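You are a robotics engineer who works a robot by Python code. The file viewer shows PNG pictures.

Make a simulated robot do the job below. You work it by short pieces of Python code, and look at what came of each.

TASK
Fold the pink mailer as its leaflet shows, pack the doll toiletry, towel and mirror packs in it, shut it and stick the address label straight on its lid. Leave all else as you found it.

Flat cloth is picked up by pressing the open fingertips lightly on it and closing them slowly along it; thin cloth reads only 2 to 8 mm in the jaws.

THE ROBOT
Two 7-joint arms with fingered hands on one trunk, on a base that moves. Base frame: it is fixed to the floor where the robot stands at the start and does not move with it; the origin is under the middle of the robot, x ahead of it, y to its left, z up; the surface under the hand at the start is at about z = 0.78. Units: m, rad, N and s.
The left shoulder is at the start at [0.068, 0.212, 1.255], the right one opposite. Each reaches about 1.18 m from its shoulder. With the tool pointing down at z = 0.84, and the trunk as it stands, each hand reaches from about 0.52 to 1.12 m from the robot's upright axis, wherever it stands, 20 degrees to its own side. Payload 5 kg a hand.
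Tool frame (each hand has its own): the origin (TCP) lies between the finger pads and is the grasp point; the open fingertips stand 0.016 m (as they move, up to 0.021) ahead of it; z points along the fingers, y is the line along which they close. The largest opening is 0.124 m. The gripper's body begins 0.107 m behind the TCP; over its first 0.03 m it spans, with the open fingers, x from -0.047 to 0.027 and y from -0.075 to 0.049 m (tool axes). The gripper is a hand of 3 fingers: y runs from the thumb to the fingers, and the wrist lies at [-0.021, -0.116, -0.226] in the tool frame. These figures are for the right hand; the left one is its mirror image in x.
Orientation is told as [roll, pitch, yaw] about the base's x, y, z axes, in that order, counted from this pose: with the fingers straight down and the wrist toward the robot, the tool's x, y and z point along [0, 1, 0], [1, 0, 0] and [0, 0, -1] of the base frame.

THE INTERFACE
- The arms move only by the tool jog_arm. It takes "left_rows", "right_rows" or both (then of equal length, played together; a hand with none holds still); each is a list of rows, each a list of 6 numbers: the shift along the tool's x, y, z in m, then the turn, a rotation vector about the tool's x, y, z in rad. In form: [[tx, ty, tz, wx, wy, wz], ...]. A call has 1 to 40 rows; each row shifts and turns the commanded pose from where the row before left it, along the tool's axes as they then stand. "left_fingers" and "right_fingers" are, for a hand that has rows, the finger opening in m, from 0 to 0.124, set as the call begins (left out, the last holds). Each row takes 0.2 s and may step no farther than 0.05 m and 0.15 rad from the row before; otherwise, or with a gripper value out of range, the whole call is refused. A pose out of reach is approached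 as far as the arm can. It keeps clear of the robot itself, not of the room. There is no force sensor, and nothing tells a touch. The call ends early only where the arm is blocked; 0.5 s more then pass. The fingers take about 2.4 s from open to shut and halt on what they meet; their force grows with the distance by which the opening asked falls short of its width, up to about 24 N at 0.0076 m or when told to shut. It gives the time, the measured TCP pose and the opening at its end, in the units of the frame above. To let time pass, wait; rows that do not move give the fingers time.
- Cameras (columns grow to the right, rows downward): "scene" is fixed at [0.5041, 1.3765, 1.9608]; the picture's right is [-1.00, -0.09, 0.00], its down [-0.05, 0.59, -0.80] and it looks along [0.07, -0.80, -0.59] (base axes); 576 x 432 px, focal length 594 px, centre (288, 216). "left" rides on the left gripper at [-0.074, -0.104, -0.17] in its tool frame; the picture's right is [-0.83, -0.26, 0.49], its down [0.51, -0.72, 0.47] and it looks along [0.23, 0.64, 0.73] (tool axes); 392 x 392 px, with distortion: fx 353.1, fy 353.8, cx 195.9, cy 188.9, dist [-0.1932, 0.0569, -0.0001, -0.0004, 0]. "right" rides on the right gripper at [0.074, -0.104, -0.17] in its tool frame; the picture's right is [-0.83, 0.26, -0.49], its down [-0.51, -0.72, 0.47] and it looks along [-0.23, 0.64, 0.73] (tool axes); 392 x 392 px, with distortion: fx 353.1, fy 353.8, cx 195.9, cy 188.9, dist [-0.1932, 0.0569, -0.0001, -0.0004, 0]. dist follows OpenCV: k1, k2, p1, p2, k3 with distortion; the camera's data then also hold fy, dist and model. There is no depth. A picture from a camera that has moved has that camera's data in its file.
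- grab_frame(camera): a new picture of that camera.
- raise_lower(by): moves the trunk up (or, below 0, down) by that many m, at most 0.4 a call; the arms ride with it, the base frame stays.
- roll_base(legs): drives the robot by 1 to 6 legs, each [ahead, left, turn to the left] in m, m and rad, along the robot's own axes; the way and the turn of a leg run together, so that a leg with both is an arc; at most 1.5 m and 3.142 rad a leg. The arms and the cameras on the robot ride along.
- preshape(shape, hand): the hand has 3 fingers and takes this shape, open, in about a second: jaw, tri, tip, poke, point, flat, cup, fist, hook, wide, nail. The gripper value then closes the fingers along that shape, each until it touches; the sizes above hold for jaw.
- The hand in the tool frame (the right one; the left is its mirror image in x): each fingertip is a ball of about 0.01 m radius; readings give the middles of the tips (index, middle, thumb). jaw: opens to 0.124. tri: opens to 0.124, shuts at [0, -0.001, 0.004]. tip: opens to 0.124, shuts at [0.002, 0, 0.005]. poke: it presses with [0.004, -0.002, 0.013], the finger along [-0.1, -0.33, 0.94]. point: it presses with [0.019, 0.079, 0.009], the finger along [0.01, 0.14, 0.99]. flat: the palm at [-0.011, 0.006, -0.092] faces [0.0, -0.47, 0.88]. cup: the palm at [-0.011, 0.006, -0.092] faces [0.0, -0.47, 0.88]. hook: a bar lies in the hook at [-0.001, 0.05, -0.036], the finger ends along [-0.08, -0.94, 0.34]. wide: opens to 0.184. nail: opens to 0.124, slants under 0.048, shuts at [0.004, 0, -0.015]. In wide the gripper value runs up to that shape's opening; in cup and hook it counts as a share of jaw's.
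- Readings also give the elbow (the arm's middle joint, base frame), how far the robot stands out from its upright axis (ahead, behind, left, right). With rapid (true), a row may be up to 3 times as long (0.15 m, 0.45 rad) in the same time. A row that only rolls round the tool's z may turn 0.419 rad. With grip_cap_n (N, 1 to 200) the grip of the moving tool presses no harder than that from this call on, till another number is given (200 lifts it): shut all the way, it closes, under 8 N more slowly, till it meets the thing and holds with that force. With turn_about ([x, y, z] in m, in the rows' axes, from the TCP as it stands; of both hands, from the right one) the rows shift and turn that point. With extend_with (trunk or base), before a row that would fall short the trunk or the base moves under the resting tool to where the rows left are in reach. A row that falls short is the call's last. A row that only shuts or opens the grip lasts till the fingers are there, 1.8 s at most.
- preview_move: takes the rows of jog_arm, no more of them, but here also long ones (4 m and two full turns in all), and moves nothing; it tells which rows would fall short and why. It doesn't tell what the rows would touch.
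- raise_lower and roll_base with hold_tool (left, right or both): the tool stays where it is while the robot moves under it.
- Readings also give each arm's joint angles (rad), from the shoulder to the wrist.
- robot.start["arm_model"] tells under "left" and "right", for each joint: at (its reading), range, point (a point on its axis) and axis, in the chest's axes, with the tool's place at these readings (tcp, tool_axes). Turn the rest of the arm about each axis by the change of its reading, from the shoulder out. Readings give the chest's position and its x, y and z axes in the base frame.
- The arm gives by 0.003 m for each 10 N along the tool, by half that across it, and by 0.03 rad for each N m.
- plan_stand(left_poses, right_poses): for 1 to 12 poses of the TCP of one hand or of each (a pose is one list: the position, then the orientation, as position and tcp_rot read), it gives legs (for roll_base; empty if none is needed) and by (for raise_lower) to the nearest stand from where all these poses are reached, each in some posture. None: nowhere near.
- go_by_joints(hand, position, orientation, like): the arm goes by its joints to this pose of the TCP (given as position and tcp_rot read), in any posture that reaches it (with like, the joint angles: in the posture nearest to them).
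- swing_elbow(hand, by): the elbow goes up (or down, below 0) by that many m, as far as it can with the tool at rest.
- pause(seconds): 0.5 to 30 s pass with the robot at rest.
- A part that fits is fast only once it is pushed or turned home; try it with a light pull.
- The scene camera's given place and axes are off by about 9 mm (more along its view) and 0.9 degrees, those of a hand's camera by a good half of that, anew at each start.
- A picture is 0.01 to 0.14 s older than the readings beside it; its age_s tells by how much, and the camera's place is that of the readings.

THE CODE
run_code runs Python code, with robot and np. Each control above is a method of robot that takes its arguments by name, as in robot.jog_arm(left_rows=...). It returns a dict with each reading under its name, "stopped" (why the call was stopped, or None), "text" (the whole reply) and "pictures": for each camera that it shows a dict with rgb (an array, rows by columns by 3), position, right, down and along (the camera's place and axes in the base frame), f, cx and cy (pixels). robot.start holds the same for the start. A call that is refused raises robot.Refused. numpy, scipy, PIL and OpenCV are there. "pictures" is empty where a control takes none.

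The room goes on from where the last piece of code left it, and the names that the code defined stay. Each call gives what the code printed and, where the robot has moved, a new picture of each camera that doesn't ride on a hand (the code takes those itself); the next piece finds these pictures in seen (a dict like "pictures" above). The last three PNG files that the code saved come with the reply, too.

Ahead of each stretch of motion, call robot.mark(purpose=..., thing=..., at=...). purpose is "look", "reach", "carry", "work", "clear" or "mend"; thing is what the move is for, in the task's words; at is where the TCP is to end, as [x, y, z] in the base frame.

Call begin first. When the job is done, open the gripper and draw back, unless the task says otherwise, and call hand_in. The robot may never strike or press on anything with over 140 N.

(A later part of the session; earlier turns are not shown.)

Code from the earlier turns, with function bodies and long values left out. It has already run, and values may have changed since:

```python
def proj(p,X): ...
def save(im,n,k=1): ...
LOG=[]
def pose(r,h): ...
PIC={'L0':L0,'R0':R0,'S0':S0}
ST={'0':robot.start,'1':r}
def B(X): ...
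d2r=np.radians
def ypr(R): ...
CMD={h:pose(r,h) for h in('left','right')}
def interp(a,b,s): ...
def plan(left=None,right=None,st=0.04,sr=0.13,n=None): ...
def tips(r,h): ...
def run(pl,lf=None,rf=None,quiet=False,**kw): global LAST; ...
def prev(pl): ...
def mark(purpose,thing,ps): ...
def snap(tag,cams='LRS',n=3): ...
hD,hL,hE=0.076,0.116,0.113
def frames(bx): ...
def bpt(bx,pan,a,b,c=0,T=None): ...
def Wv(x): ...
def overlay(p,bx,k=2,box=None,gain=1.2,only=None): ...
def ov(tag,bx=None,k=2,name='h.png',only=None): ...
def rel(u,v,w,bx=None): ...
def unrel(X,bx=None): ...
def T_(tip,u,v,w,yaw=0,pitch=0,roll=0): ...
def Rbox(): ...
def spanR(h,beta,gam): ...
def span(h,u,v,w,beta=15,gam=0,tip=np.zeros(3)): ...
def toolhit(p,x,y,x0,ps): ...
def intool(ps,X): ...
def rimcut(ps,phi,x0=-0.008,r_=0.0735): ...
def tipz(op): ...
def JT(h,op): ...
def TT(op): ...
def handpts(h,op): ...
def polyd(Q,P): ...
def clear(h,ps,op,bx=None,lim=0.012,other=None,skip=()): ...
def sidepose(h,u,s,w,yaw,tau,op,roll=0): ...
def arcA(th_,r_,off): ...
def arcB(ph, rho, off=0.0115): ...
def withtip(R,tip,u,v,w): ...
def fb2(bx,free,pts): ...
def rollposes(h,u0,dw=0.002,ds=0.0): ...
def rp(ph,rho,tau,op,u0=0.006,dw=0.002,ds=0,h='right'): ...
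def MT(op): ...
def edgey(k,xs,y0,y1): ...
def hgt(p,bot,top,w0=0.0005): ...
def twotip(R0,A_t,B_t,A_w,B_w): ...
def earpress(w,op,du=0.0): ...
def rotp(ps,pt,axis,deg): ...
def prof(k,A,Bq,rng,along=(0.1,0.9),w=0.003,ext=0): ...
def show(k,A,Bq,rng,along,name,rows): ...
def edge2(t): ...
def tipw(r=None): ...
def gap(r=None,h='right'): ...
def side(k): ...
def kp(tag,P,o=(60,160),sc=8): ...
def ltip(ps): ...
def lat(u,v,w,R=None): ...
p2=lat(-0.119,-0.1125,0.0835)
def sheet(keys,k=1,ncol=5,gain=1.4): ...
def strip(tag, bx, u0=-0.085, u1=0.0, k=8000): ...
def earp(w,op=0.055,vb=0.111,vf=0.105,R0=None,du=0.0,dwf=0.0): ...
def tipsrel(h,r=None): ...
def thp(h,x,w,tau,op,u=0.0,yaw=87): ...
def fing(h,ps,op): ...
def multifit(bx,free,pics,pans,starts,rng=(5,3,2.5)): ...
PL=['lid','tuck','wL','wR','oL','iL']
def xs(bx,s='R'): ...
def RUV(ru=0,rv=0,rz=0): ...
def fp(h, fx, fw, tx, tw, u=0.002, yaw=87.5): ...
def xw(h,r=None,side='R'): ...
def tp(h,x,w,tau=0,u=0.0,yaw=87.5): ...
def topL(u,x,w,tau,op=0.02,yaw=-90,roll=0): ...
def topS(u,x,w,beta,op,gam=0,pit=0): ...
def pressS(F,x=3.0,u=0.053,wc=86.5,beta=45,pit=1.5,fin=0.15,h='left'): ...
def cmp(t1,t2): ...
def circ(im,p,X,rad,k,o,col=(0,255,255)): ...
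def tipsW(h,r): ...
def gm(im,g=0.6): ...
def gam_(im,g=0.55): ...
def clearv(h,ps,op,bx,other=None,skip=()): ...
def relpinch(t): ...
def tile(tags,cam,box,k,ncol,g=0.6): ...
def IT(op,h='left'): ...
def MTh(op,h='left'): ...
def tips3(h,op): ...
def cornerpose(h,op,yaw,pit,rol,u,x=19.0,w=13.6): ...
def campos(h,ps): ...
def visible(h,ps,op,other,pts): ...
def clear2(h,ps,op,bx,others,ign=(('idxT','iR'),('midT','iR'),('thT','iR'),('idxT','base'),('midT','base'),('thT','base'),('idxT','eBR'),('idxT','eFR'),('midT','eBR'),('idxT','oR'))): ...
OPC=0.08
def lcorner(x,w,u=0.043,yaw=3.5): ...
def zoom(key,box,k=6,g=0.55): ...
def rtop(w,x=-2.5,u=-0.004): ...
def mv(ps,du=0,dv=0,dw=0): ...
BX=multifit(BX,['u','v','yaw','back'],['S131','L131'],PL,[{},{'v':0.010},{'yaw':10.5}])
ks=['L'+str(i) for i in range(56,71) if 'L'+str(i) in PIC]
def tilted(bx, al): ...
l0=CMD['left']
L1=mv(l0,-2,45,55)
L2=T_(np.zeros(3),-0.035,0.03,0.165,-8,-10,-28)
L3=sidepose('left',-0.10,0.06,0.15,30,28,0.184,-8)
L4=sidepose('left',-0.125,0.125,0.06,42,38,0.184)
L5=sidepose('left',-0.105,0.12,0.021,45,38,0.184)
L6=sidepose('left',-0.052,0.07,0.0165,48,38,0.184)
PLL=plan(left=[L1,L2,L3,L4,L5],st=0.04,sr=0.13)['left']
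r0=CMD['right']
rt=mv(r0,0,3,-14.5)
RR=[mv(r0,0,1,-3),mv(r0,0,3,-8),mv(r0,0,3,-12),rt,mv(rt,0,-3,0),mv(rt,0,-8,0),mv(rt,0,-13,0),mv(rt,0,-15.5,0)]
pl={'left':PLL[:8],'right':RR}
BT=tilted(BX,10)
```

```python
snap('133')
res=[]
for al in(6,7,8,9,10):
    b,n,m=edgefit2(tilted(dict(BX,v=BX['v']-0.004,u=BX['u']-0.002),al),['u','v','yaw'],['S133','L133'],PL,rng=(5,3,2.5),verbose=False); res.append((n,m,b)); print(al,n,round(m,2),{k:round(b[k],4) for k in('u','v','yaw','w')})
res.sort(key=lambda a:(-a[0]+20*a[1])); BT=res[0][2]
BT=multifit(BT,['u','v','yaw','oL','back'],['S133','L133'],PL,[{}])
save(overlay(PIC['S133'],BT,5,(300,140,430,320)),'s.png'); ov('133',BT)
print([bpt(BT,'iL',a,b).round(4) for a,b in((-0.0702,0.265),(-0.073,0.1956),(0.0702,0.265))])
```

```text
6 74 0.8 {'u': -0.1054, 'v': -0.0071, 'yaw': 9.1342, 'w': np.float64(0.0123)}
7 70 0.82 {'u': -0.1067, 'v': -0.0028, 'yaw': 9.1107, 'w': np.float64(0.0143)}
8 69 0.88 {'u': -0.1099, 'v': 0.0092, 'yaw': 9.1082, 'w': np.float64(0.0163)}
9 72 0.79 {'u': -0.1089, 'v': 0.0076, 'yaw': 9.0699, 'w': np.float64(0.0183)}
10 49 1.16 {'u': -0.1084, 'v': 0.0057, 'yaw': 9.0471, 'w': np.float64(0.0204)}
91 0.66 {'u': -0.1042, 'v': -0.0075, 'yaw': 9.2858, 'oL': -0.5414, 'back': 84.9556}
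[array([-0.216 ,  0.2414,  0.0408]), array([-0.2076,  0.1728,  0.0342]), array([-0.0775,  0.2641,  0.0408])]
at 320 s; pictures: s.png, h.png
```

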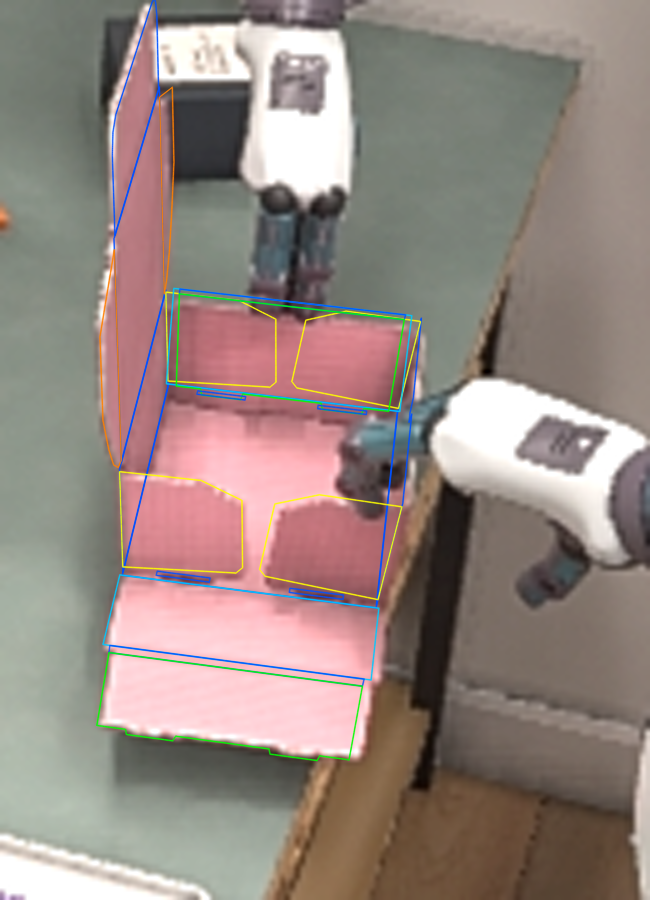

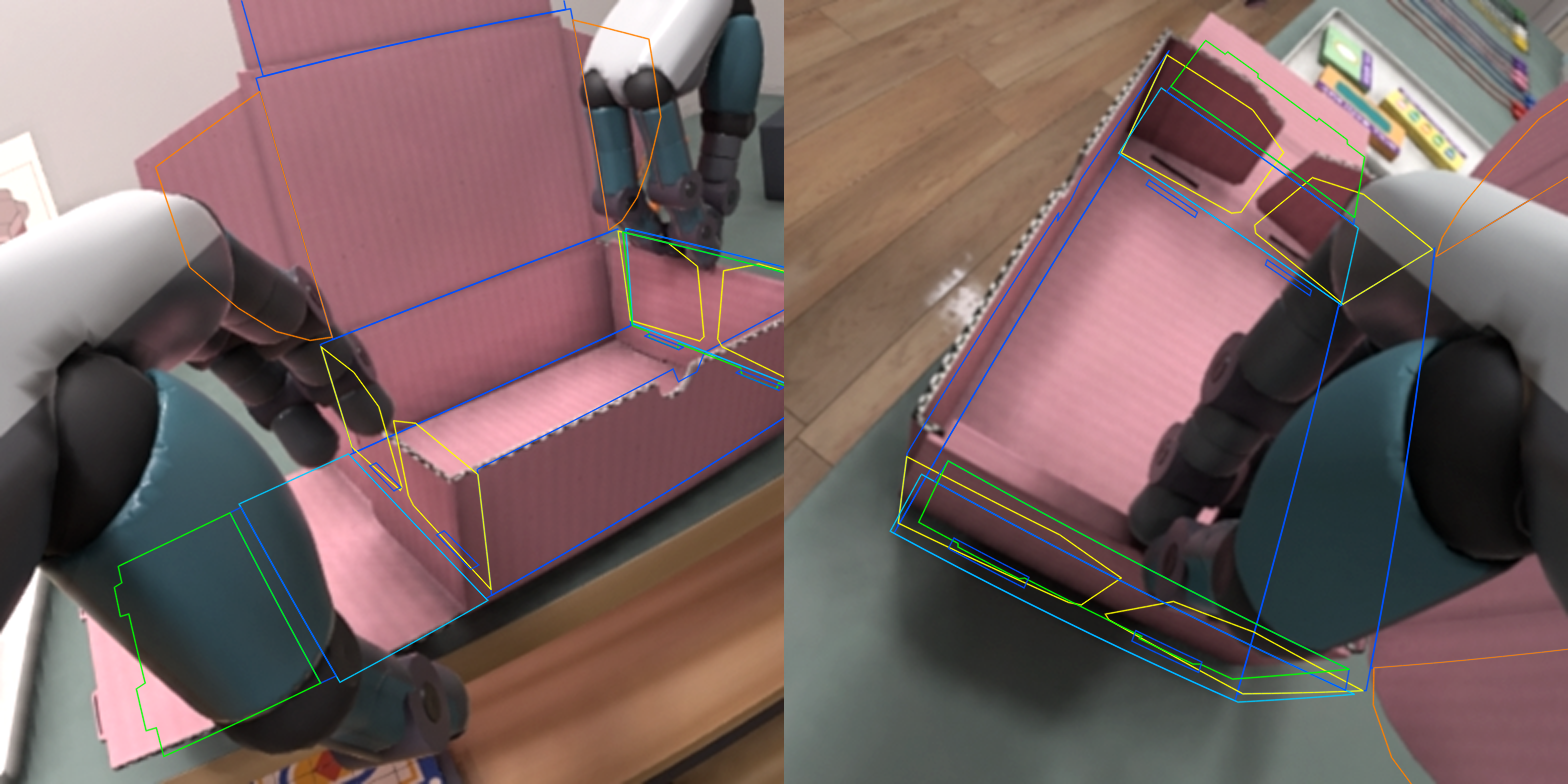

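```python
from scipy.optimize import least_squares
def ptfit(b0,free,obs,tie=None,verbose=True):
    def mk(x):
        b=dict(b0,**dict(zip(free,x)))
        return tie(b) if tie else b
    def f(x):
        b=mk(x); T=frames(b)
        return np.concatenate([proj(PIC[k],Wv(bpt(b,pan,a,c,T=T)))-np.array([px,py])/sc for k,sc,pan,a,c,px,py in obs])
    s=least_squares(f,[b0.get(k,0) for k in free],x_scale=[0.001 if k in('u','v','w') else 1 for k in free],loss='soft_l1')
    if verbose: print({k:round(v,4) for k,v in zip(free,s.x)},np.round(f(s.x).reshape(-1,2),1).tolist())
    return mk(s.x)
obs=[('L133',2,'front',-0.1495,0.113,452,475),('L133',2,'iL',-0.0702,0.265,113,768),('L133',2,'lid',0.297,0.105,238,73),('L133',2,'wL',0.2683,0.1685,136,160),('L133',2,'back',0.1485,-0.113,605,241),('L133',2,'base',-0.076,0.116,460,603),
     ('R133',2,'iL',-0.0702,0.265,1214-784,14),('R133',2,'front',-0.1495,0.113,1171-784,34),('R133',2,'oR',-0.0775,-0.1885,933-784,437),('R133',2,'base',-0.04,0.109,1176-784,171)]
BT=ptfit(tilted(BX,8),['u','v','yaw','roll','oL','front','back'],obs,tie=lambda b:dict(b,w=0.1173*np.sin(d2r(b['roll']))))
save(overlay(PIC['S133'],BT,5,(300,140,430,320)),'s.png'); ov('133',BT)
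print([bpt(BT,'iL',a,b).round(4) for a,b in((-0.0702,0.265),(-0.073,0.1956),(0.0702,0.265))])
```

```text
{'u': np.float64(-0.1102), 'v': np.float64(0.0066), 'yaw': np.float64(9.7742), 'roll': np.float64(7.829), 'oL': np.float64(0.0349), 'front': np.float64(84.3771), 'back': np.float64(84.4005)} [[0.5, 0.0], [3.5, -1.0], [0.1, -0.2], [-1.5, -0.2], [0.1, -1.9], [0.7, 4.0], [-0.4, -0.2], [2.3, -4.2], [0.4, -0.9], [1.1, 0.6]]
[array([-0.2239,  0.2534,  0.0544]), array([-0.215 ,  0.1852,  0.0449]), array([-0.0856,  0.2773,  0.0544])]
at 320 s; pictures: s.png, h.png
```

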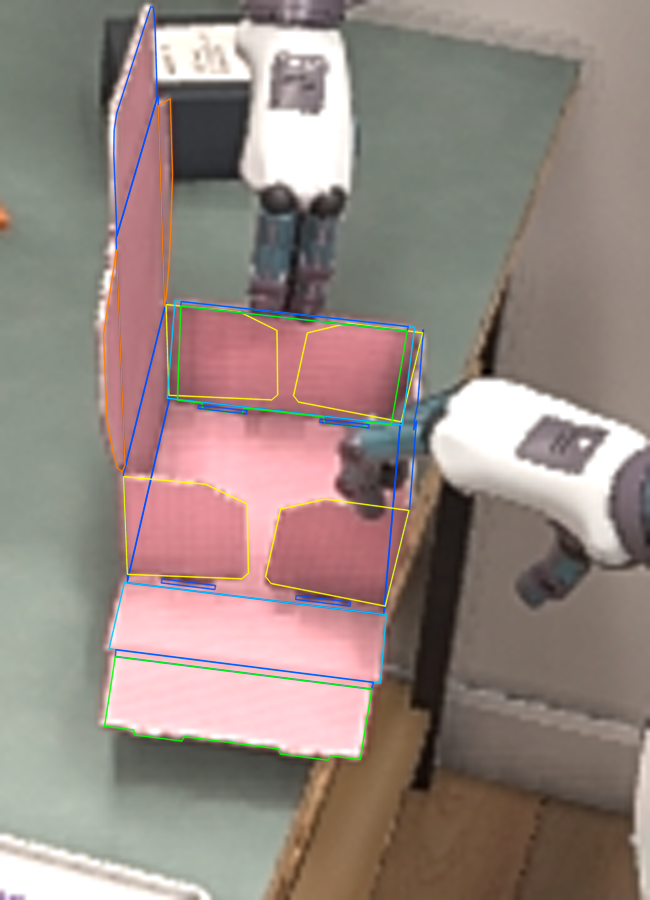

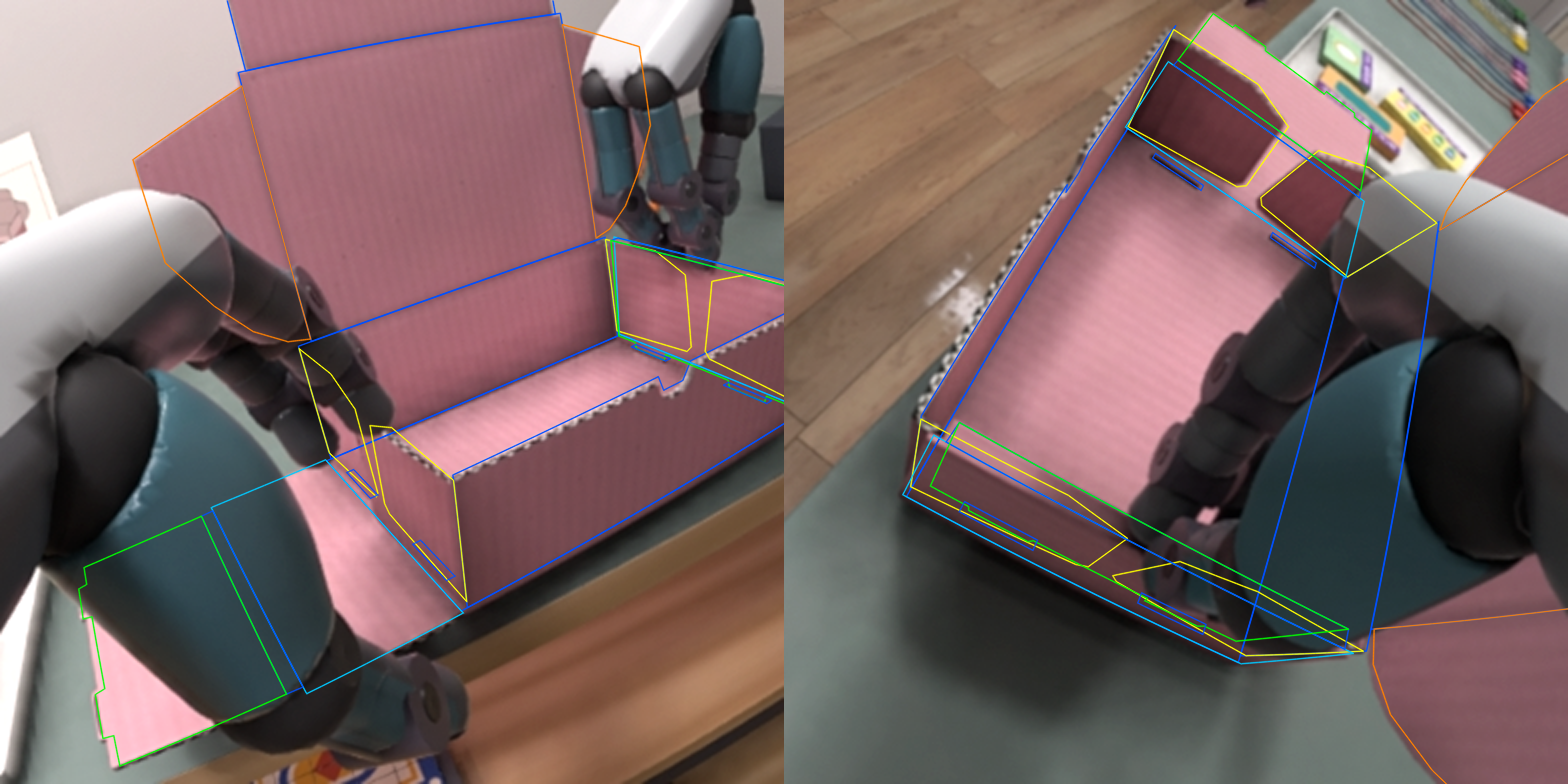

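```python
BX.update(u=-0.1104,v=0.0077,yaw=9.8,front=84.4,back=84.4,eFL=92,eBL=91); BT.update(eFL=92,eBL=91)
L3=sidepose('left',-0.10,0.075,0.14,32,29,0.184,-7)
L4=sidepose('left',-0.125,0.12,0.06,42,38,0.184); L5=sidepose('left',-0.108,0.112,0.022,45,39,0.184); L6=sidepose('left',-0.055,0.066,0.018,47,40,0.184)
pl=plan(left=[L3,L4,L5],st=0.036,sr=0.12); pl['left']+=[interp(L5,L6,0.4),interp(L5,L6,0.78),L6]
n=len(pl['left']); r0=CMD['right']
pl['right']=[mv(r0,0,-3*min(1,(i+1)/4),-0.5*min(1,(i+1)/4)) for i in range(n)]
for i,ps in enumerate(pl['left']):
    op=min(0.184,0.08+0.0135*(i+1))
    print(i,B(ps[0]).round(3),ypr(ps[1]).round(0),round(op,3),clear('left',ps,op,BT,lim=0.02),'|',clear('left',ps,0.184,BT,lim=0.02))
prev(pl)
```

```text
0 [-0.262  0.144  0.108] [-12. -23. -15.] 0.093  | 
1 [-0.284  0.167  0.095] [-16. -26. -12.] 0.107  | 
2 [-0.305  0.19   0.082] [-20. -28.  -9.] 0.12  | 
3 [-0.32   0.21   0.062] [-23. -30.  -6.] 0.134  | 
4 [-0.325  0.225  0.033] [-26. -33.  -4.] 0.148  | 
5 [-0.33   0.241  0.003] [-30. -36.  -2.] 0.161  | 
6 [-0.329  0.251 -0.027] [-33. -38.  -0.] 0.174  | 
7 [-0.313  0.249 -0.057] [-35. -39.   0.] 0.184  | 
8 [-0.288  0.235 -0.059] [-36. -39.  -0.] 0.184 mid-iL:13 | mid-iL:13
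9 [-0.264  0.222 -0.061] [-37. -40.  -0.] 0.184 mid-iL:2 idx-oL:7 midT-table:8 idx-bL:9 | mid-iL:2 idx-oL:7 midT-table:8 idx-bL:9
10 [-0.25   0.214 -0.062] [-37. -40.   0.] 0.184 mid-iL:-3 idx-oL:0 idx-bL:2 midT-table:7 | mid-iL:-3 idx-oL:0 idx-bL:2 midT-table:7
every row is in reach
left fingertips at the last pose, as now bent (base frame): [[0.357, 0.093, 0.745], [0.375, 0.107, 0.745], [0.315, 0.159, 0.682]]
right fingertips at the last pose, as now bent (base frame): [[0.405, -0.227, 0.862], [0.428, -0.231, 0.864], [0.414, -0.241, 0.864]]
at 320 s; pictures: scene
```

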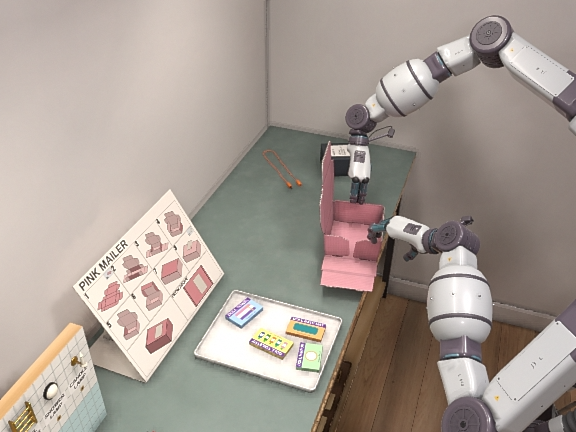

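```python
pl=plan(left=[L3,L4,L5],n=10); pl['left']+=[interp(L5,L6,0.4),interp(L5,L6,0.78),L6]
n=len(pl['left']); pl['right']=[mv(r0,0,-3*min(1,(i+1)/4),-0.5*min(1,(i+1)/4)) for i in range(n)]
mark('reach','left side panel of the mailer',L6)
run(pl,lf=0.184)
snap('134'); print(xw('right'),xw('left',side='L'))
save(overlay(PIC['S134'],BT,5,(300,140,430,320)),'s.png'); ov('134',BT)
```

```text
t 322.6 stopped None
left [-0.2553  0.2151 -0.0613] [-37.2 -39.8   0.3] err mm [-4.9  0.8  0.7] deg 0.4 open 0.1843 elbow [-0.66  0.73  0.13] q [0.709, 0.782, -1.094, 2.014, -0.747, -0.41, 1.401]
   tips [[-0.2088, 0.1685, 0.0181], [-0.1924, 0.1877, 0.0184], [-0.3284, 0.2702, -0.1128]]
right [-0.086  -0.1184  0.091 ] [99.6 -0.1 -0.4] err mm [1.4 0.5 4. ] deg 0.5 open 0.0002 elbow [-0.39 -0.31  0.58] q [-0.747, 2.402, 0.49, 1.375, -0.201, 0.96, 1.185]
   tips [[-0.0951, -0.1195, 0.087], [-0.0709, -0.114, 0.087], [-0.0818, -0.1272, 0.0862]]
EXTRA ["left joints allow a turn about the tool's z of: [4.712, -3.316]", "right joints allow a turn about the tool's z of: [4.014, -5.934]"]
[[-6.6, -12.0, 87.0], [18.2, -10.6, 87.0], [5.3, -21.8, 86.2]] [[-69.6, -59.2, 18.1], [-50.1, -75.3, 18.4], [-170.1, -179.8, -112.8]]
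at 324 s; pictures: scene, s.png, h.png
```

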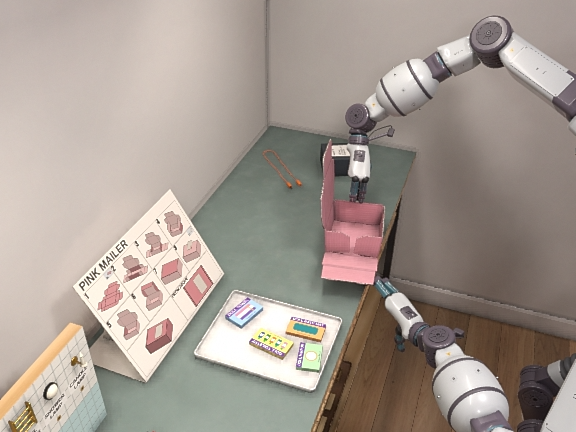

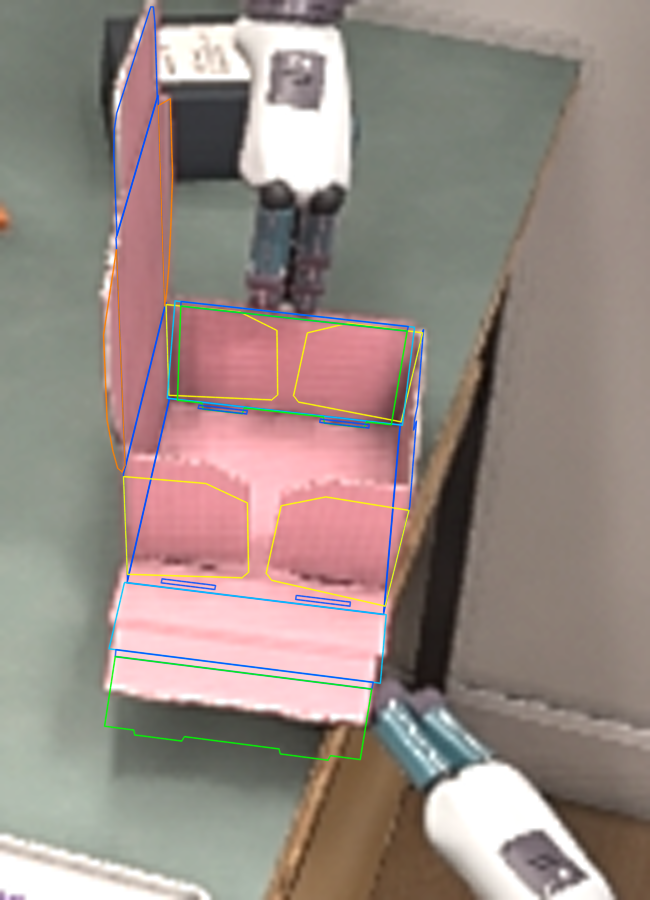

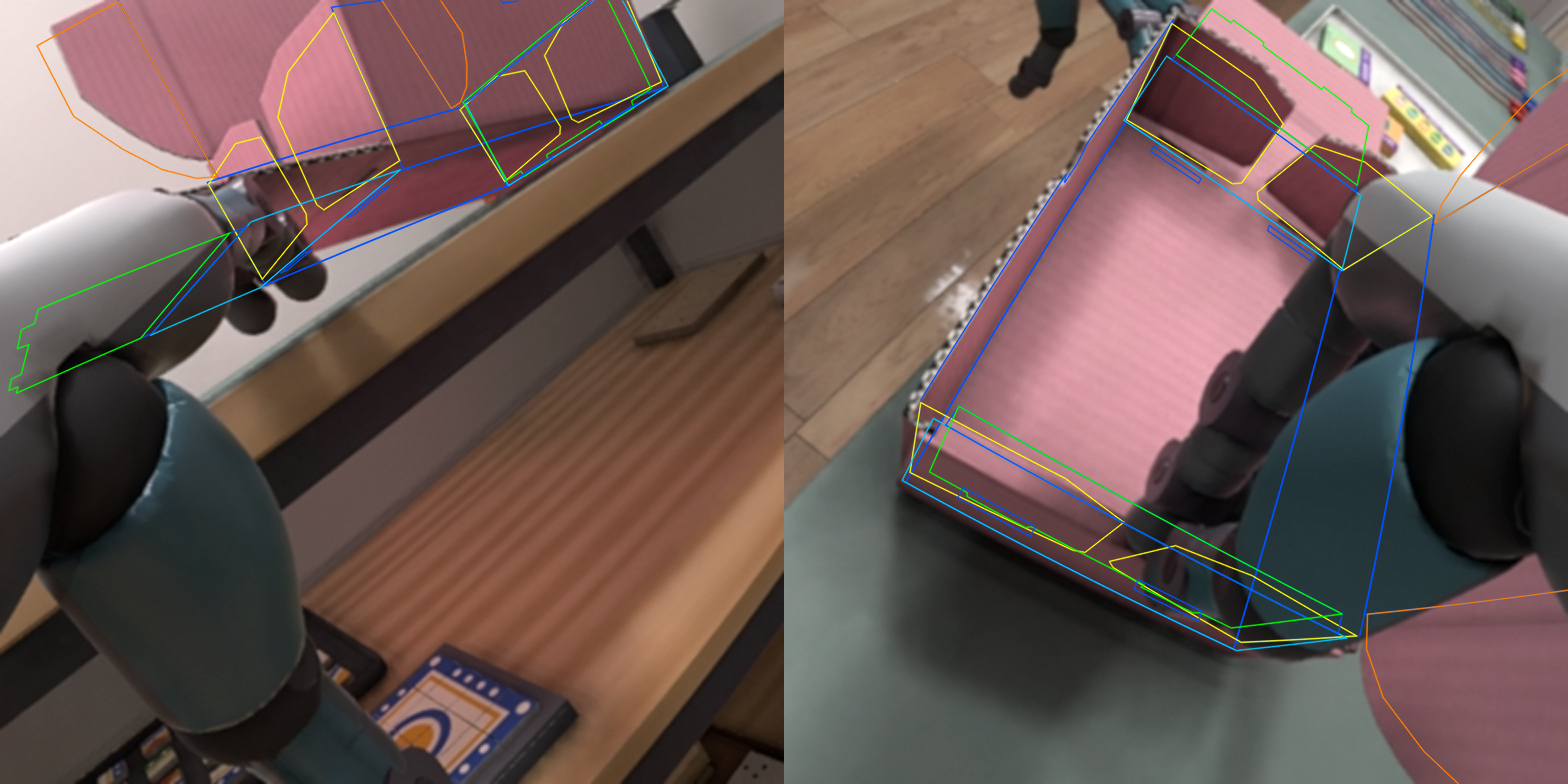

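```python
BX.update(u=-0.1104,v=0.0070)
def rcorner(x,w,u=0.043,yaw=-3.5,pit=0,rol=40): return cornerpose('right',OPC,yaw,pit,rol,u,x=x,w=w)[0]
def show3(h,ps,op,side='L'):
    X=unrel(B(ps[0]+tips3(h,op)@ps[1].T)); k=1 if side=='L' else -1
    return np.c_[X[:,0]*1000,116-k*X[:,1]*1000,X[:,2]*1000].round(0).tolist()
RPIN=rcorner(92,13.6,0.040,0,-6.4); print(show3('right',RPIN,OPC))
r0=CMD['right']
Ra=mv(r0,0,7,0); Rb=mv(r0,0,10,12)
Rc=T_(np.zeros(3),-0.012,-0.075,0.125,60,-2,14); Rd=T_(np.zeros(3),-0.008,-0.03,0.115,15,-5,34); Re=rcorner(108,55,0.040,0,-6.4); Rf=rcorner(92,22,0.040,0,-6.4); Rg=rcorner(92,7.5,0.040,0,-6.4)
B7=dict(tilted(BX,7))
def try_(pl,h,opf,bx,other=None):
    for i,ps in enumerate(pl[h]): print(i,B(ps[0]).round(3),ypr(ps[1]).round(0),round(opf(i),3),clear(h,ps,opf(i),bx,lim=0.015,other=other))
sv=dict(CMD); CMD['right']=Rb
p2=plan(right=[Rc,Rd,Re,Rf],st=0.04,sr=0.135); CMD.update(sv)
pl={'right':[mv(r0,0,3.5,0),Ra,Rb]+p2['right']+[interp(Rf,Rg,0.6),Rg]}
l0=CMD['left']; L7=mv(l0,12,-3,1)
pl['left']=[interp(l0,L7,0.5)]+[L7]*(len(pl['right'])-1)
try_(pl,'right',lambda i:min(0.08,0.0105*max(0,i-2)),B7,(L7,0.184))
prev(pl)
```

```text
[[40.0, 92.0, 30.0], [42.0, 111.0, 14.0], [-59.0, 100.0, 14.0]]
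Traceback (most recent call last):
  File "code230", line 10, in <module>
    Rc=T_(np.zeros(3),-0.012,-0.075,0.125,60,-2,14); Rd=T_(np.zeros(3),-0.008,-0.03,0.115,15,-5,34); Re=rcorner(108,55,0.040,0,-6.4); Rf=rcorner(92,22,0.040,0,-6.4); Rg=rcorner(92,7.5,0.040,0,-6.4)
  File "code35", line 6, in T_
    def T_(tip,u,v,w,yaw=0,pitch=0,roll=0): return at_tip(tip,*rel(u,v,w),yaw+BX['yaw'],pitch,roll)
                                                   ~~~~~~^^^^^^^^^^^^^^^^^^^^^^^^^^^^^^^^^^^^^^^^^^
  File "code16", line 4, in at_tip
    R=Rb(yaw,pitch,roll); return (W(u,v,w)-R@np.asarray(tip_tool),R)
TypeError: 'tuple' object is not callable
at 324 s; pictures: none, as the robot has not moved
```

```python
import linecache,re,ast
defs={}
for i in range(1,232):
    src=''.join(linecache.getlines('code%d'%i))
    try: tr=ast.parse(src)
    except Exception: continue
    for nd in tr.body:
        if isinstance(nd,ast.FunctionDef): defs[nd.name]=(i,ast.get_source_segment(src,nd))
bad=[n for n in defs if not callable(globals().get(n))]
print(bad); print(sorted(defs))
for n in bad: print(defs[n])
```

```text
['Rb', 'res', 'roll', 'gam', 'try_']
['B', 'IT', 'JT', 'MT', 'MTh', 'P_', 'R2rpy', 'RUV', 'Rb', 'Rbox', 'TT', 'T_', 'W', 'Wv', 'arcA', 'arcB', 'arcF', 'at_tip', 'bU', 'bV', 'backH', 'backL', 'basepose', 'bpt', 'brief', 'campos', 'circ', 'clear', 'clear2', 'clearv', 'cmp', 'cornerpose', 'corr', 'cost', 'crop', 'drawline', 'earp', 'earpose', 'earpress', 'earsweep', 'earsweepR', 'edge2', 'edgefit', 'edgey', 'f', 'fb2', 'fing', 'fitbox', 'fk', 'fp', 'fpt', 'frames', 'frontfit', 'gam', 'gam_', 'gap', 'gm', 'grab', 'handpts', 'hgt', 'hit', 'interp', 'intool', 'kp', 'lat', 'lcorner', 'ltip', 'mark', 'mir', 'multifit', 'mv', 'ov', 'overlay', 'padR', 'padpose', 'pk', 'plan', 'polyd',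 'pose', 'pressS', 'prev', 'prof', 'proj', 'ptfit', 'ramp', 'ray', 'rcorner', 'rel', 'relpinch', 'rep', 'res', 'resample', 'rimcut', 'rock', 'roll', 'rollposes', 'rot_about', 'rotp', 'row', 'rp', 'rpy2R', 'rtop', 'run', 'save', 'sh', 'sheet', 'show', 'show3', 'side', 'sidepose', 'sk', 'snap', 'span', 'spanR', 'strip', 'thp', 'thumbF', 'tile', 'tilted', 'tips', 'tips3', 'tipsW', 'tipsrel', 'tipw', 'tipz', 'toolhit', 'toolpt', 'topL', 'topS', 'topb', 'topview', 'torows', 'tp', 'track', 'tri', 'try_', 'two', 'twotip', 'unpack', 'unrel', 'visible', 'wallpt', 'withtip', 'xs', 'xw', 'ypr', 'zoom']
(6, "def Rb(yaw=0,pitch=0,roll=0):\n    return Rot.from_euler('xyz',[d2r(roll),d2r(pitch),th+d2r(yaw)]).as_matrix()@R00")
(9, "def res(x,verbose=False):\n    cal,bp,F,nz=unpack(x); out=[]\n    c,s=np.cos(bp[2]),np.sin(bp[2])\n    for k,d in obs.items():\n        p=corr(corr(PIC[k],nz[k]),cal[k[0]])\n        for n,uv in d.items():\n            a,b=F[n[:-2]]; a*= 1 if n[-1]=='B' else -1; b*= 1 if n[-2]=='L' else -1\n            e=proj(p,W(bp[0]+c*a-s*b,bp[1]+s*a+c*b,bp[3]))-uv; out+=list(e/0.6)\n            if verbose and np.abs(e).max()>1: print(k,n,e)\n        out+=list(nz[k][:3]/0.0005)+list(nz[k][3:]/0.0015)\n    for k,h,i,uv in tipobs:\n        p=corr(corr(PIC[k],nz[k]),cal[k[0]]); e=proj(p,W(*tips(ST['3'],h)[i]))-np.array(uv)/2; out+=list(e/1.5)\n        if verbose: print(k,h,i,e)\n    for c_ in 'LR': out+=list(cal[c_][:3]/0.003)+list(cal[c_][3:]/0.006)\n    out+=list(cal['S'][:3]/0.007)+list(cal['S'][3:]/0.011)\n    return np.array(out)")
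(60, "def roll(legs,**kw):\n    global LAST\n    r=robot.roll_base(legs=legs,**kw); LAST=r\n    for h in CMD: CMD[h]=pose(r,h)\n    if r['stopped']: print('!!! STOPPED',r['stopped'])\n    print('base',B(basepose(r)[0])[:2],np.degrees(r['robot x, y, heading'][2]-th)); return r")
(185, 'def gam(im,g=0.55): return (255*(im/255.)**g).astype(np.uint8)')
(230, 'def try_(pl,h,opf,bx,other=None):\n    for i,ps in enumerate(pl[h]): print(i,B(ps[0]).round(3),ypr(ps[1]).round(0),round(opf(i),3),clear(h,ps,opf(i),bx,lim=0.015,other=other))')
at 324 s; pictures: none, as the robot has not moved
```

```python
exec(defs['Rb'][1]); exec(defs['roll'][1]); exec(defs['try_'][1])
r0=CMD['right']
qa=mv(r0,0,7,0); qb=mv(r0,0,10,12)
qc=T_(np.zeros(3),-0.012,-0.075,0.125,60,-2,14); qd=T_(np.zeros(3),-0.008,-0.03,0.115,15,-5,34); qe=rcorner(108,55,0.040,0,-6.4); qf=rcorner(92,22,0.040,0,-6.4); qg=rcorner(92,7.5,0.040,0,-6.4)
B7=dict(tilted(BX,7))
def planfrom(h,start,wps,**kw):
    sv=dict(CMD); CMD[h]=start
    try: return plan(**{h:wps},**kw)[h]
    finally: CMD.update(sv)
pl={'right':[mv(r0,0,3.5,0),qa,qb]+planfrom('right',qb,[qc,qd,qe,qf],st=0.04,sr=0.135)+[interp(qf,qg,0.6),qg]}
l0=CMD['left']; L7=mv(l0,12,-3,1)
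pl['left']=[interp(l0,L7,0.5)]+[L7]*(len(pl['right'])-1)
try_(pl,'right',lambda i:min(0.08,0.0105*max(0,i-2)),B7,(L7,0.184))
prev(pl)
```

```text
0 [-0.088 -0.115  0.087] [100.   0.   0.] 0.0 midT-bR:-4 midT-iR:-4 midT-oR:2 midT-eBR:3 idxT-eFR:7
1 [-0.089 -0.112  0.087] [100.   0.   0.] 0.0 midT-bR:-2 idxT-iR:-2 thT-oR:0 midT-eBR:5 idxT-eFR:8
2 [-0.089 -0.109  0.099] [100.   0.   0.] 0.0 midT-bR:10 midT-iR:10 thT-oR:10
3 [-0.094 -0.1    0.105] [93. -1.  3.] 0.011 thT-bR:15
4 [-0.098 -0.091  0.111] [86. -2.  6.] 0.021 
5 [-0.103 -0.082  0.117] [80. -2.  9.] 0.032 
6 [-0.107 -0.073  0.122] [73. -2. 13.] 0.042 
7 [-0.11  -0.065  0.124] [66. -3. 16.] 0.053 
8 [-0.11  -0.058  0.123] [59. -4. 18.] 0.063 
9 [-0.111 -0.051  0.121] [52. -5. 22.] 0.074 
10 [-0.111 -0.044  0.12 ] [45. -6. 25.] 0.08 
11 [-0.112 -0.037  0.118] [38. -6. 28.] 0.08 
12 [-0.113 -0.03   0.116] [31. -6. 31.] 0.08 
13 [-0.113 -0.023  0.113] [24. -5. 34.] 0.08 
14 [-0.116 -0.01   0.089] [17. -6. 37.] 0.08 thT-front:13
15 [-0.119  0.003  0.064] [10. -6. 40.] 0.08 th-front:8
16 [-0.122  0.019  0.03 ] [10. -6. 40.] 0.08 thT-base:-8 th-front:4 thT-table:11
17 [-0.122  0.019  0.022] [10. -6. 40.] 0.08 thT-base:-8 thT-table:2 th-front:3
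18 [-0.122  0.019  0.016] [10. -6. 40.] 0.08 midT-base:-10 thT-table:-4 th-front:2
every row is in reach
left fingertips at the last pose, as now bent (base frame): [[0.383, 0.069, 0.798], [0.403, 0.084, 0.799], [0.294, 0.198, 0.667]]
right fingertips at the last pose, as now bent (base frame): [[0.416, -0.081, 0.799], [0.416, -0.099, 0.784], [0.405, -0.089, 0.79]]
at 326 s; pictures: scene
```

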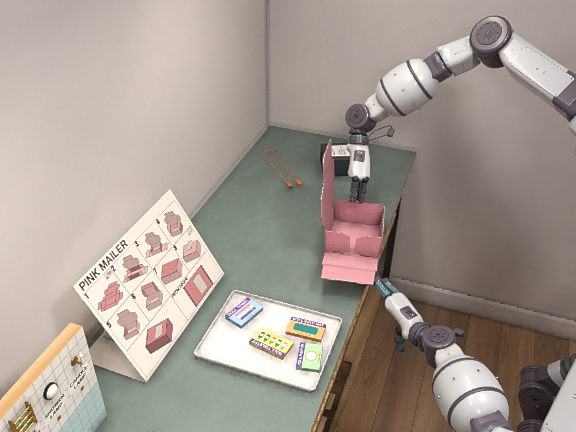

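```python
OPP=0.066
def rcorner(x,w,u=0.043,yaw=-3.5,pit=0,rol=40,op=0.08): return cornerpose('right',op,yaw,pit,rol,u,x=x,w=w)[0]
print(show3('right',rcorner(92,13.6,0.038,0,-7.4,op=OPP),OPP))
qa=mv(r0,0,1,2); qb=mv(r0,0,3,12)
qe=rcorner(108,55,0.038,0,-7.4,op=OPP); qf=rcorner(92,26,0.038,0,-7.4,op=OPP); qg=rcorner(92,7.5,0.038,0,-7.4,op=OPP)
pl={'right':[qa,qb]+planfrom('right',qb,[qc,qd,qe,qf],st=0.04,sr=0.135)+[interp(qf,qg,0.4),interp(qf,qg,0.75),qg]}
pl['left']=[interp(l0,L7,0.7)]+[L7]*(len(pl['right'])-1)
try_(pl,'right',lambda i:min(OPP,0.0105*max(0,i)),B7,(L7,0.184))
mark('reach','floor of the mailer, to hold it down',qg)
run(pl,rf=OPP)
snap('135'); print(xw('right',side='L'),xw('left',side='L'))
BX['oL']=18
save(overlay(PIC['S135'],BX,5,(300,140,430,320)),'s.png'); ov('135',BX)
```

```text
[[38.0, 92.0, 30.0], [40.0, 111.0, 14.0], [-47.0, 100.0, 14.0]]
0 [-0.088 -0.118  0.089] [100.   0.   0.] 0.0 midT-bR:-2 idxT-iR:-2 idxT-oR:1 midT-eBR:5 idxT-eFR:8
1 [-0.088 -0.116  0.099] [100.   0.   0.] 0.011 idxT-bR:9 idxT-iR:9 idxT-oR:14
2 [-0.093 -0.105  0.105] [93. -1.  3.] 0.021 
3 [-0.098 -0.095  0.111] [86. -2.  6.] 0.032 
4 [-0.102 -0.084  0.116] [80. -2.  9.] 0.042 
5 [-0.107 -0.074  0.122] [73. -2. 13.] 0.053 
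6 [-0.11  -0.065  0.124] [66. -3. 15.] 0.063 
7 [-0.11  -0.058  0.123] [59. -4. 18.] 0.066 
8 [-0.111 -0.051  0.121] [53. -5. 21.] 0.066 
9 [-0.111 -0.045  0.12 ] [46. -6. 25.] 0.066 
10 [-0.112 -0.038  0.118] [39. -6. 28.] 0.066 
11 [-0.113 -0.031  0.117] [32. -6. 31.] 0.066 
12 [-0.113 -0.024  0.115] [25. -5. 34.] 0.066 
13 [-0.114 -0.011  0.091] [18. -6. 37.] 0.066 
14 [-0.114  0.003  0.066] [11. -7. 40.] 0.066 
15 [-0.117  0.02   0.034] [10. -7. 40.] 0.066 thT-base:-4 th-front:11
16 [-0.117  0.02   0.027] [10. -7. 40.] 0.066 thT-base:-11 thT-table:8 th-front:9
17 [-0.117  0.02   0.02 ] [10. -7. 40.] 0.066 thT-base:-9 thT-table:1 th-front:8
18 [-0.117  0.02   0.016] [10. -7. 40.] 0.066 midT-base:-10 thT-table:-4 th-front:7
t 332.1 stopped None
right [-0.1136  0.0212  0.0225] [10.6 -8.8 38. ] err mm [3.3 0.9 6.7] deg 2.5 open 0.0639 elbow [-0.46 -0.39  0.46] q [-1.101, 2.131, 0.833, 1.785, 1.693, 0.152, 0.538]
   tips [[-0.0766, 0.0375, 0.0296], [-0.0683, 0.0206, 0.0165], [-0.1559, 0.0156, 0.0137]]
left [-0.2412  0.2114 -0.0607] [-37.3 -40.2   0.5] err mm [-3.1 -2.   0.3] deg 0.5 open 0.1843 elbow [-0.65  0.73  0.13] q [0.733, 0.766, -1.093, 1.99, -0.731, -0.4, 1.393]
   tips [[-0.1952, 0.165, 0.0191], [-0.1788, 0.1842, 0.0195], [-0.314, 0.2663, -0.1128]]
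EXTRA ["left joints allow a turn about the tool's z of: [4.712, -3.316]", "right joints allow a turn about the tool's z of: [0.0, 0.0]"]
[[38.5, 91.7, 29.6], [43.8, 109.8, 16.5], [-43.3, 99.8, 13.7]] [[-56.7, -54.1, 19.1], [-37.2, -70.3, 19.5], [-156.5, -174.2, -112.8]]
at 332 s; pictures: scene, s.png, h.png
```

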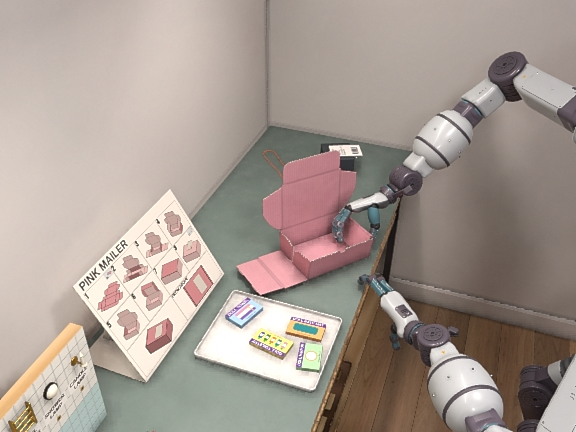

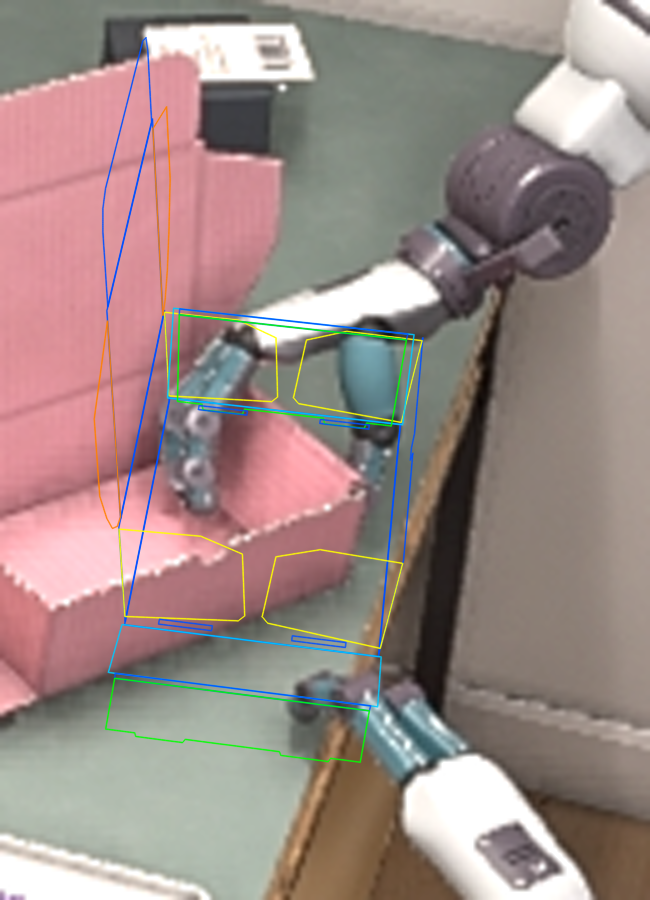

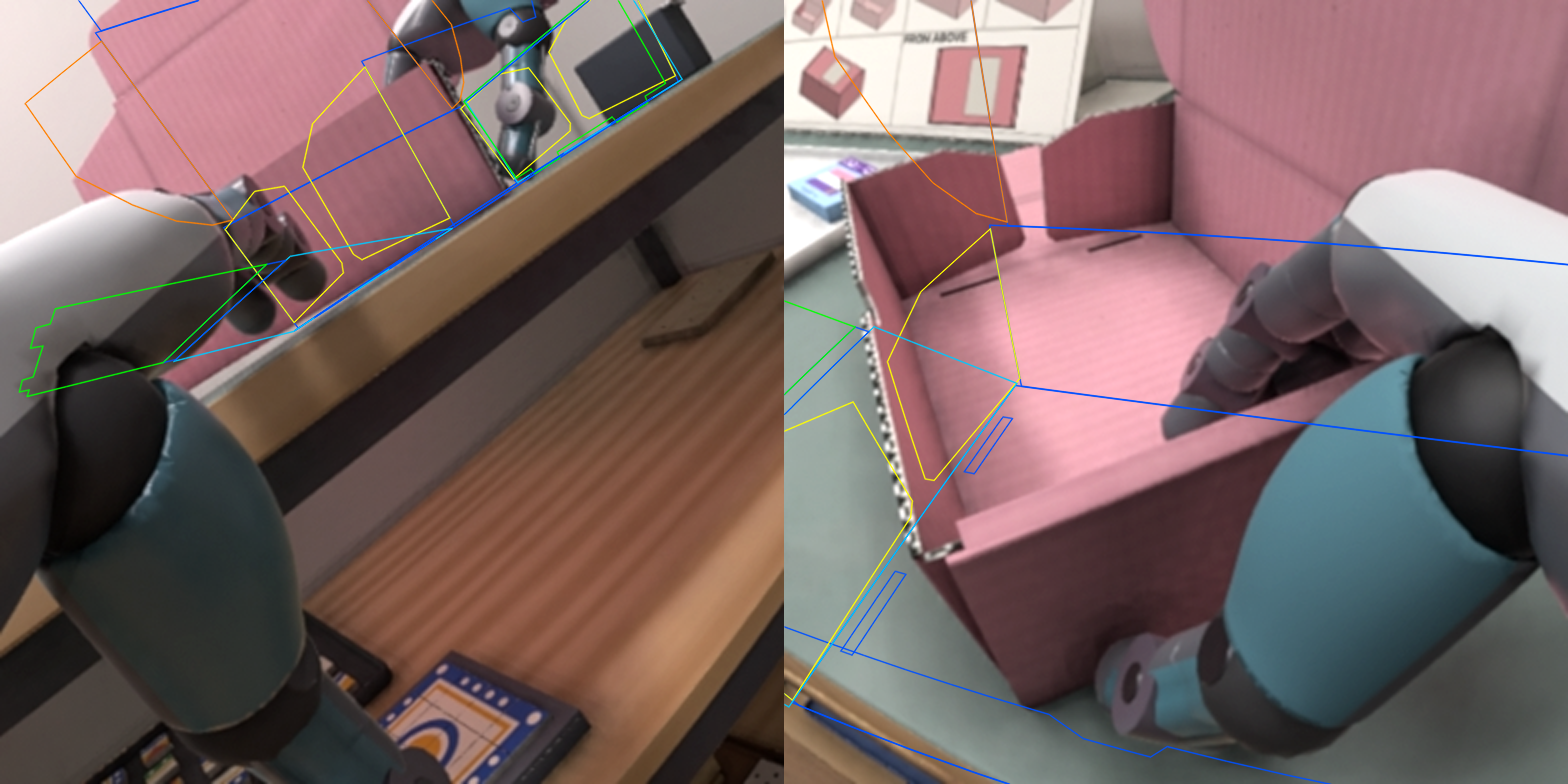

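```python
snap('136')
save(np.hstack([zoom('S'+t,(180,120,420,400),3.5,0.9) for t in('134','136')]),'s.png')
save(np.hstack([zoom('R136',(0,0,392,392),2.5,0.7)]),'a.png')
print(LOG[-1]['text'])
```

```text
t: 332.1
left_position: [0.3491, 0.1246, 0.7193]
left_tcp_rot: [0.009, -0.701, -0.908]
left_opening: 0.1843
left_shape: wide
left_fingertips: [[-0.0089, 0.1009, -0.0194], [0.0163, 0.1022, -0.0185], [-0.0002, -0.1033, -0.019]]
left_joint angles: [0.733, 0.766, -1.093, 1.99, -0.731, -0.4, 1.393]
left_elbow: [0.0864, 0.7314, 0.9096]
right_position: [0.424, -0.0918, 0.8025]
right_tcp_rot: [0.664, -0.154, -0.072]
right_opening: 0.0639
right_shape: jaw
right_fingertips: [[0.0079, 0.04, 0.0049], [-0.0149, 0.043, 0.0045], [0.0005, -0.0434, 0.0031]]
right_joint angles: [-1.101, 2.131, 0.833, 1.785, 1.693, 0.152, 0.538]
right_elbow: [-0.0171, -0.3973, 1.2375]
left joints allow a turn about the tool's z of: [4.712, -3.316]
right joints allow a turn about the tool's z of: [0.0, 0.0]
trunk travel left (down, up): [-0.45, 0.113]
robot x, y, heading: [-0.2134, 0.2689, -0.236]
stands out: [0.794, 0.26, 0.611, 0.696]
chest position: [-0.1692, 0.2589, 1.2654]
chest axes: [[0.8766, -0.2097, -0.4331], [0.2322, 0.9727, -0.001], [0.4215, -0.0997, 0.9014]]
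at 332 s; pictures: s.png, a.png
```

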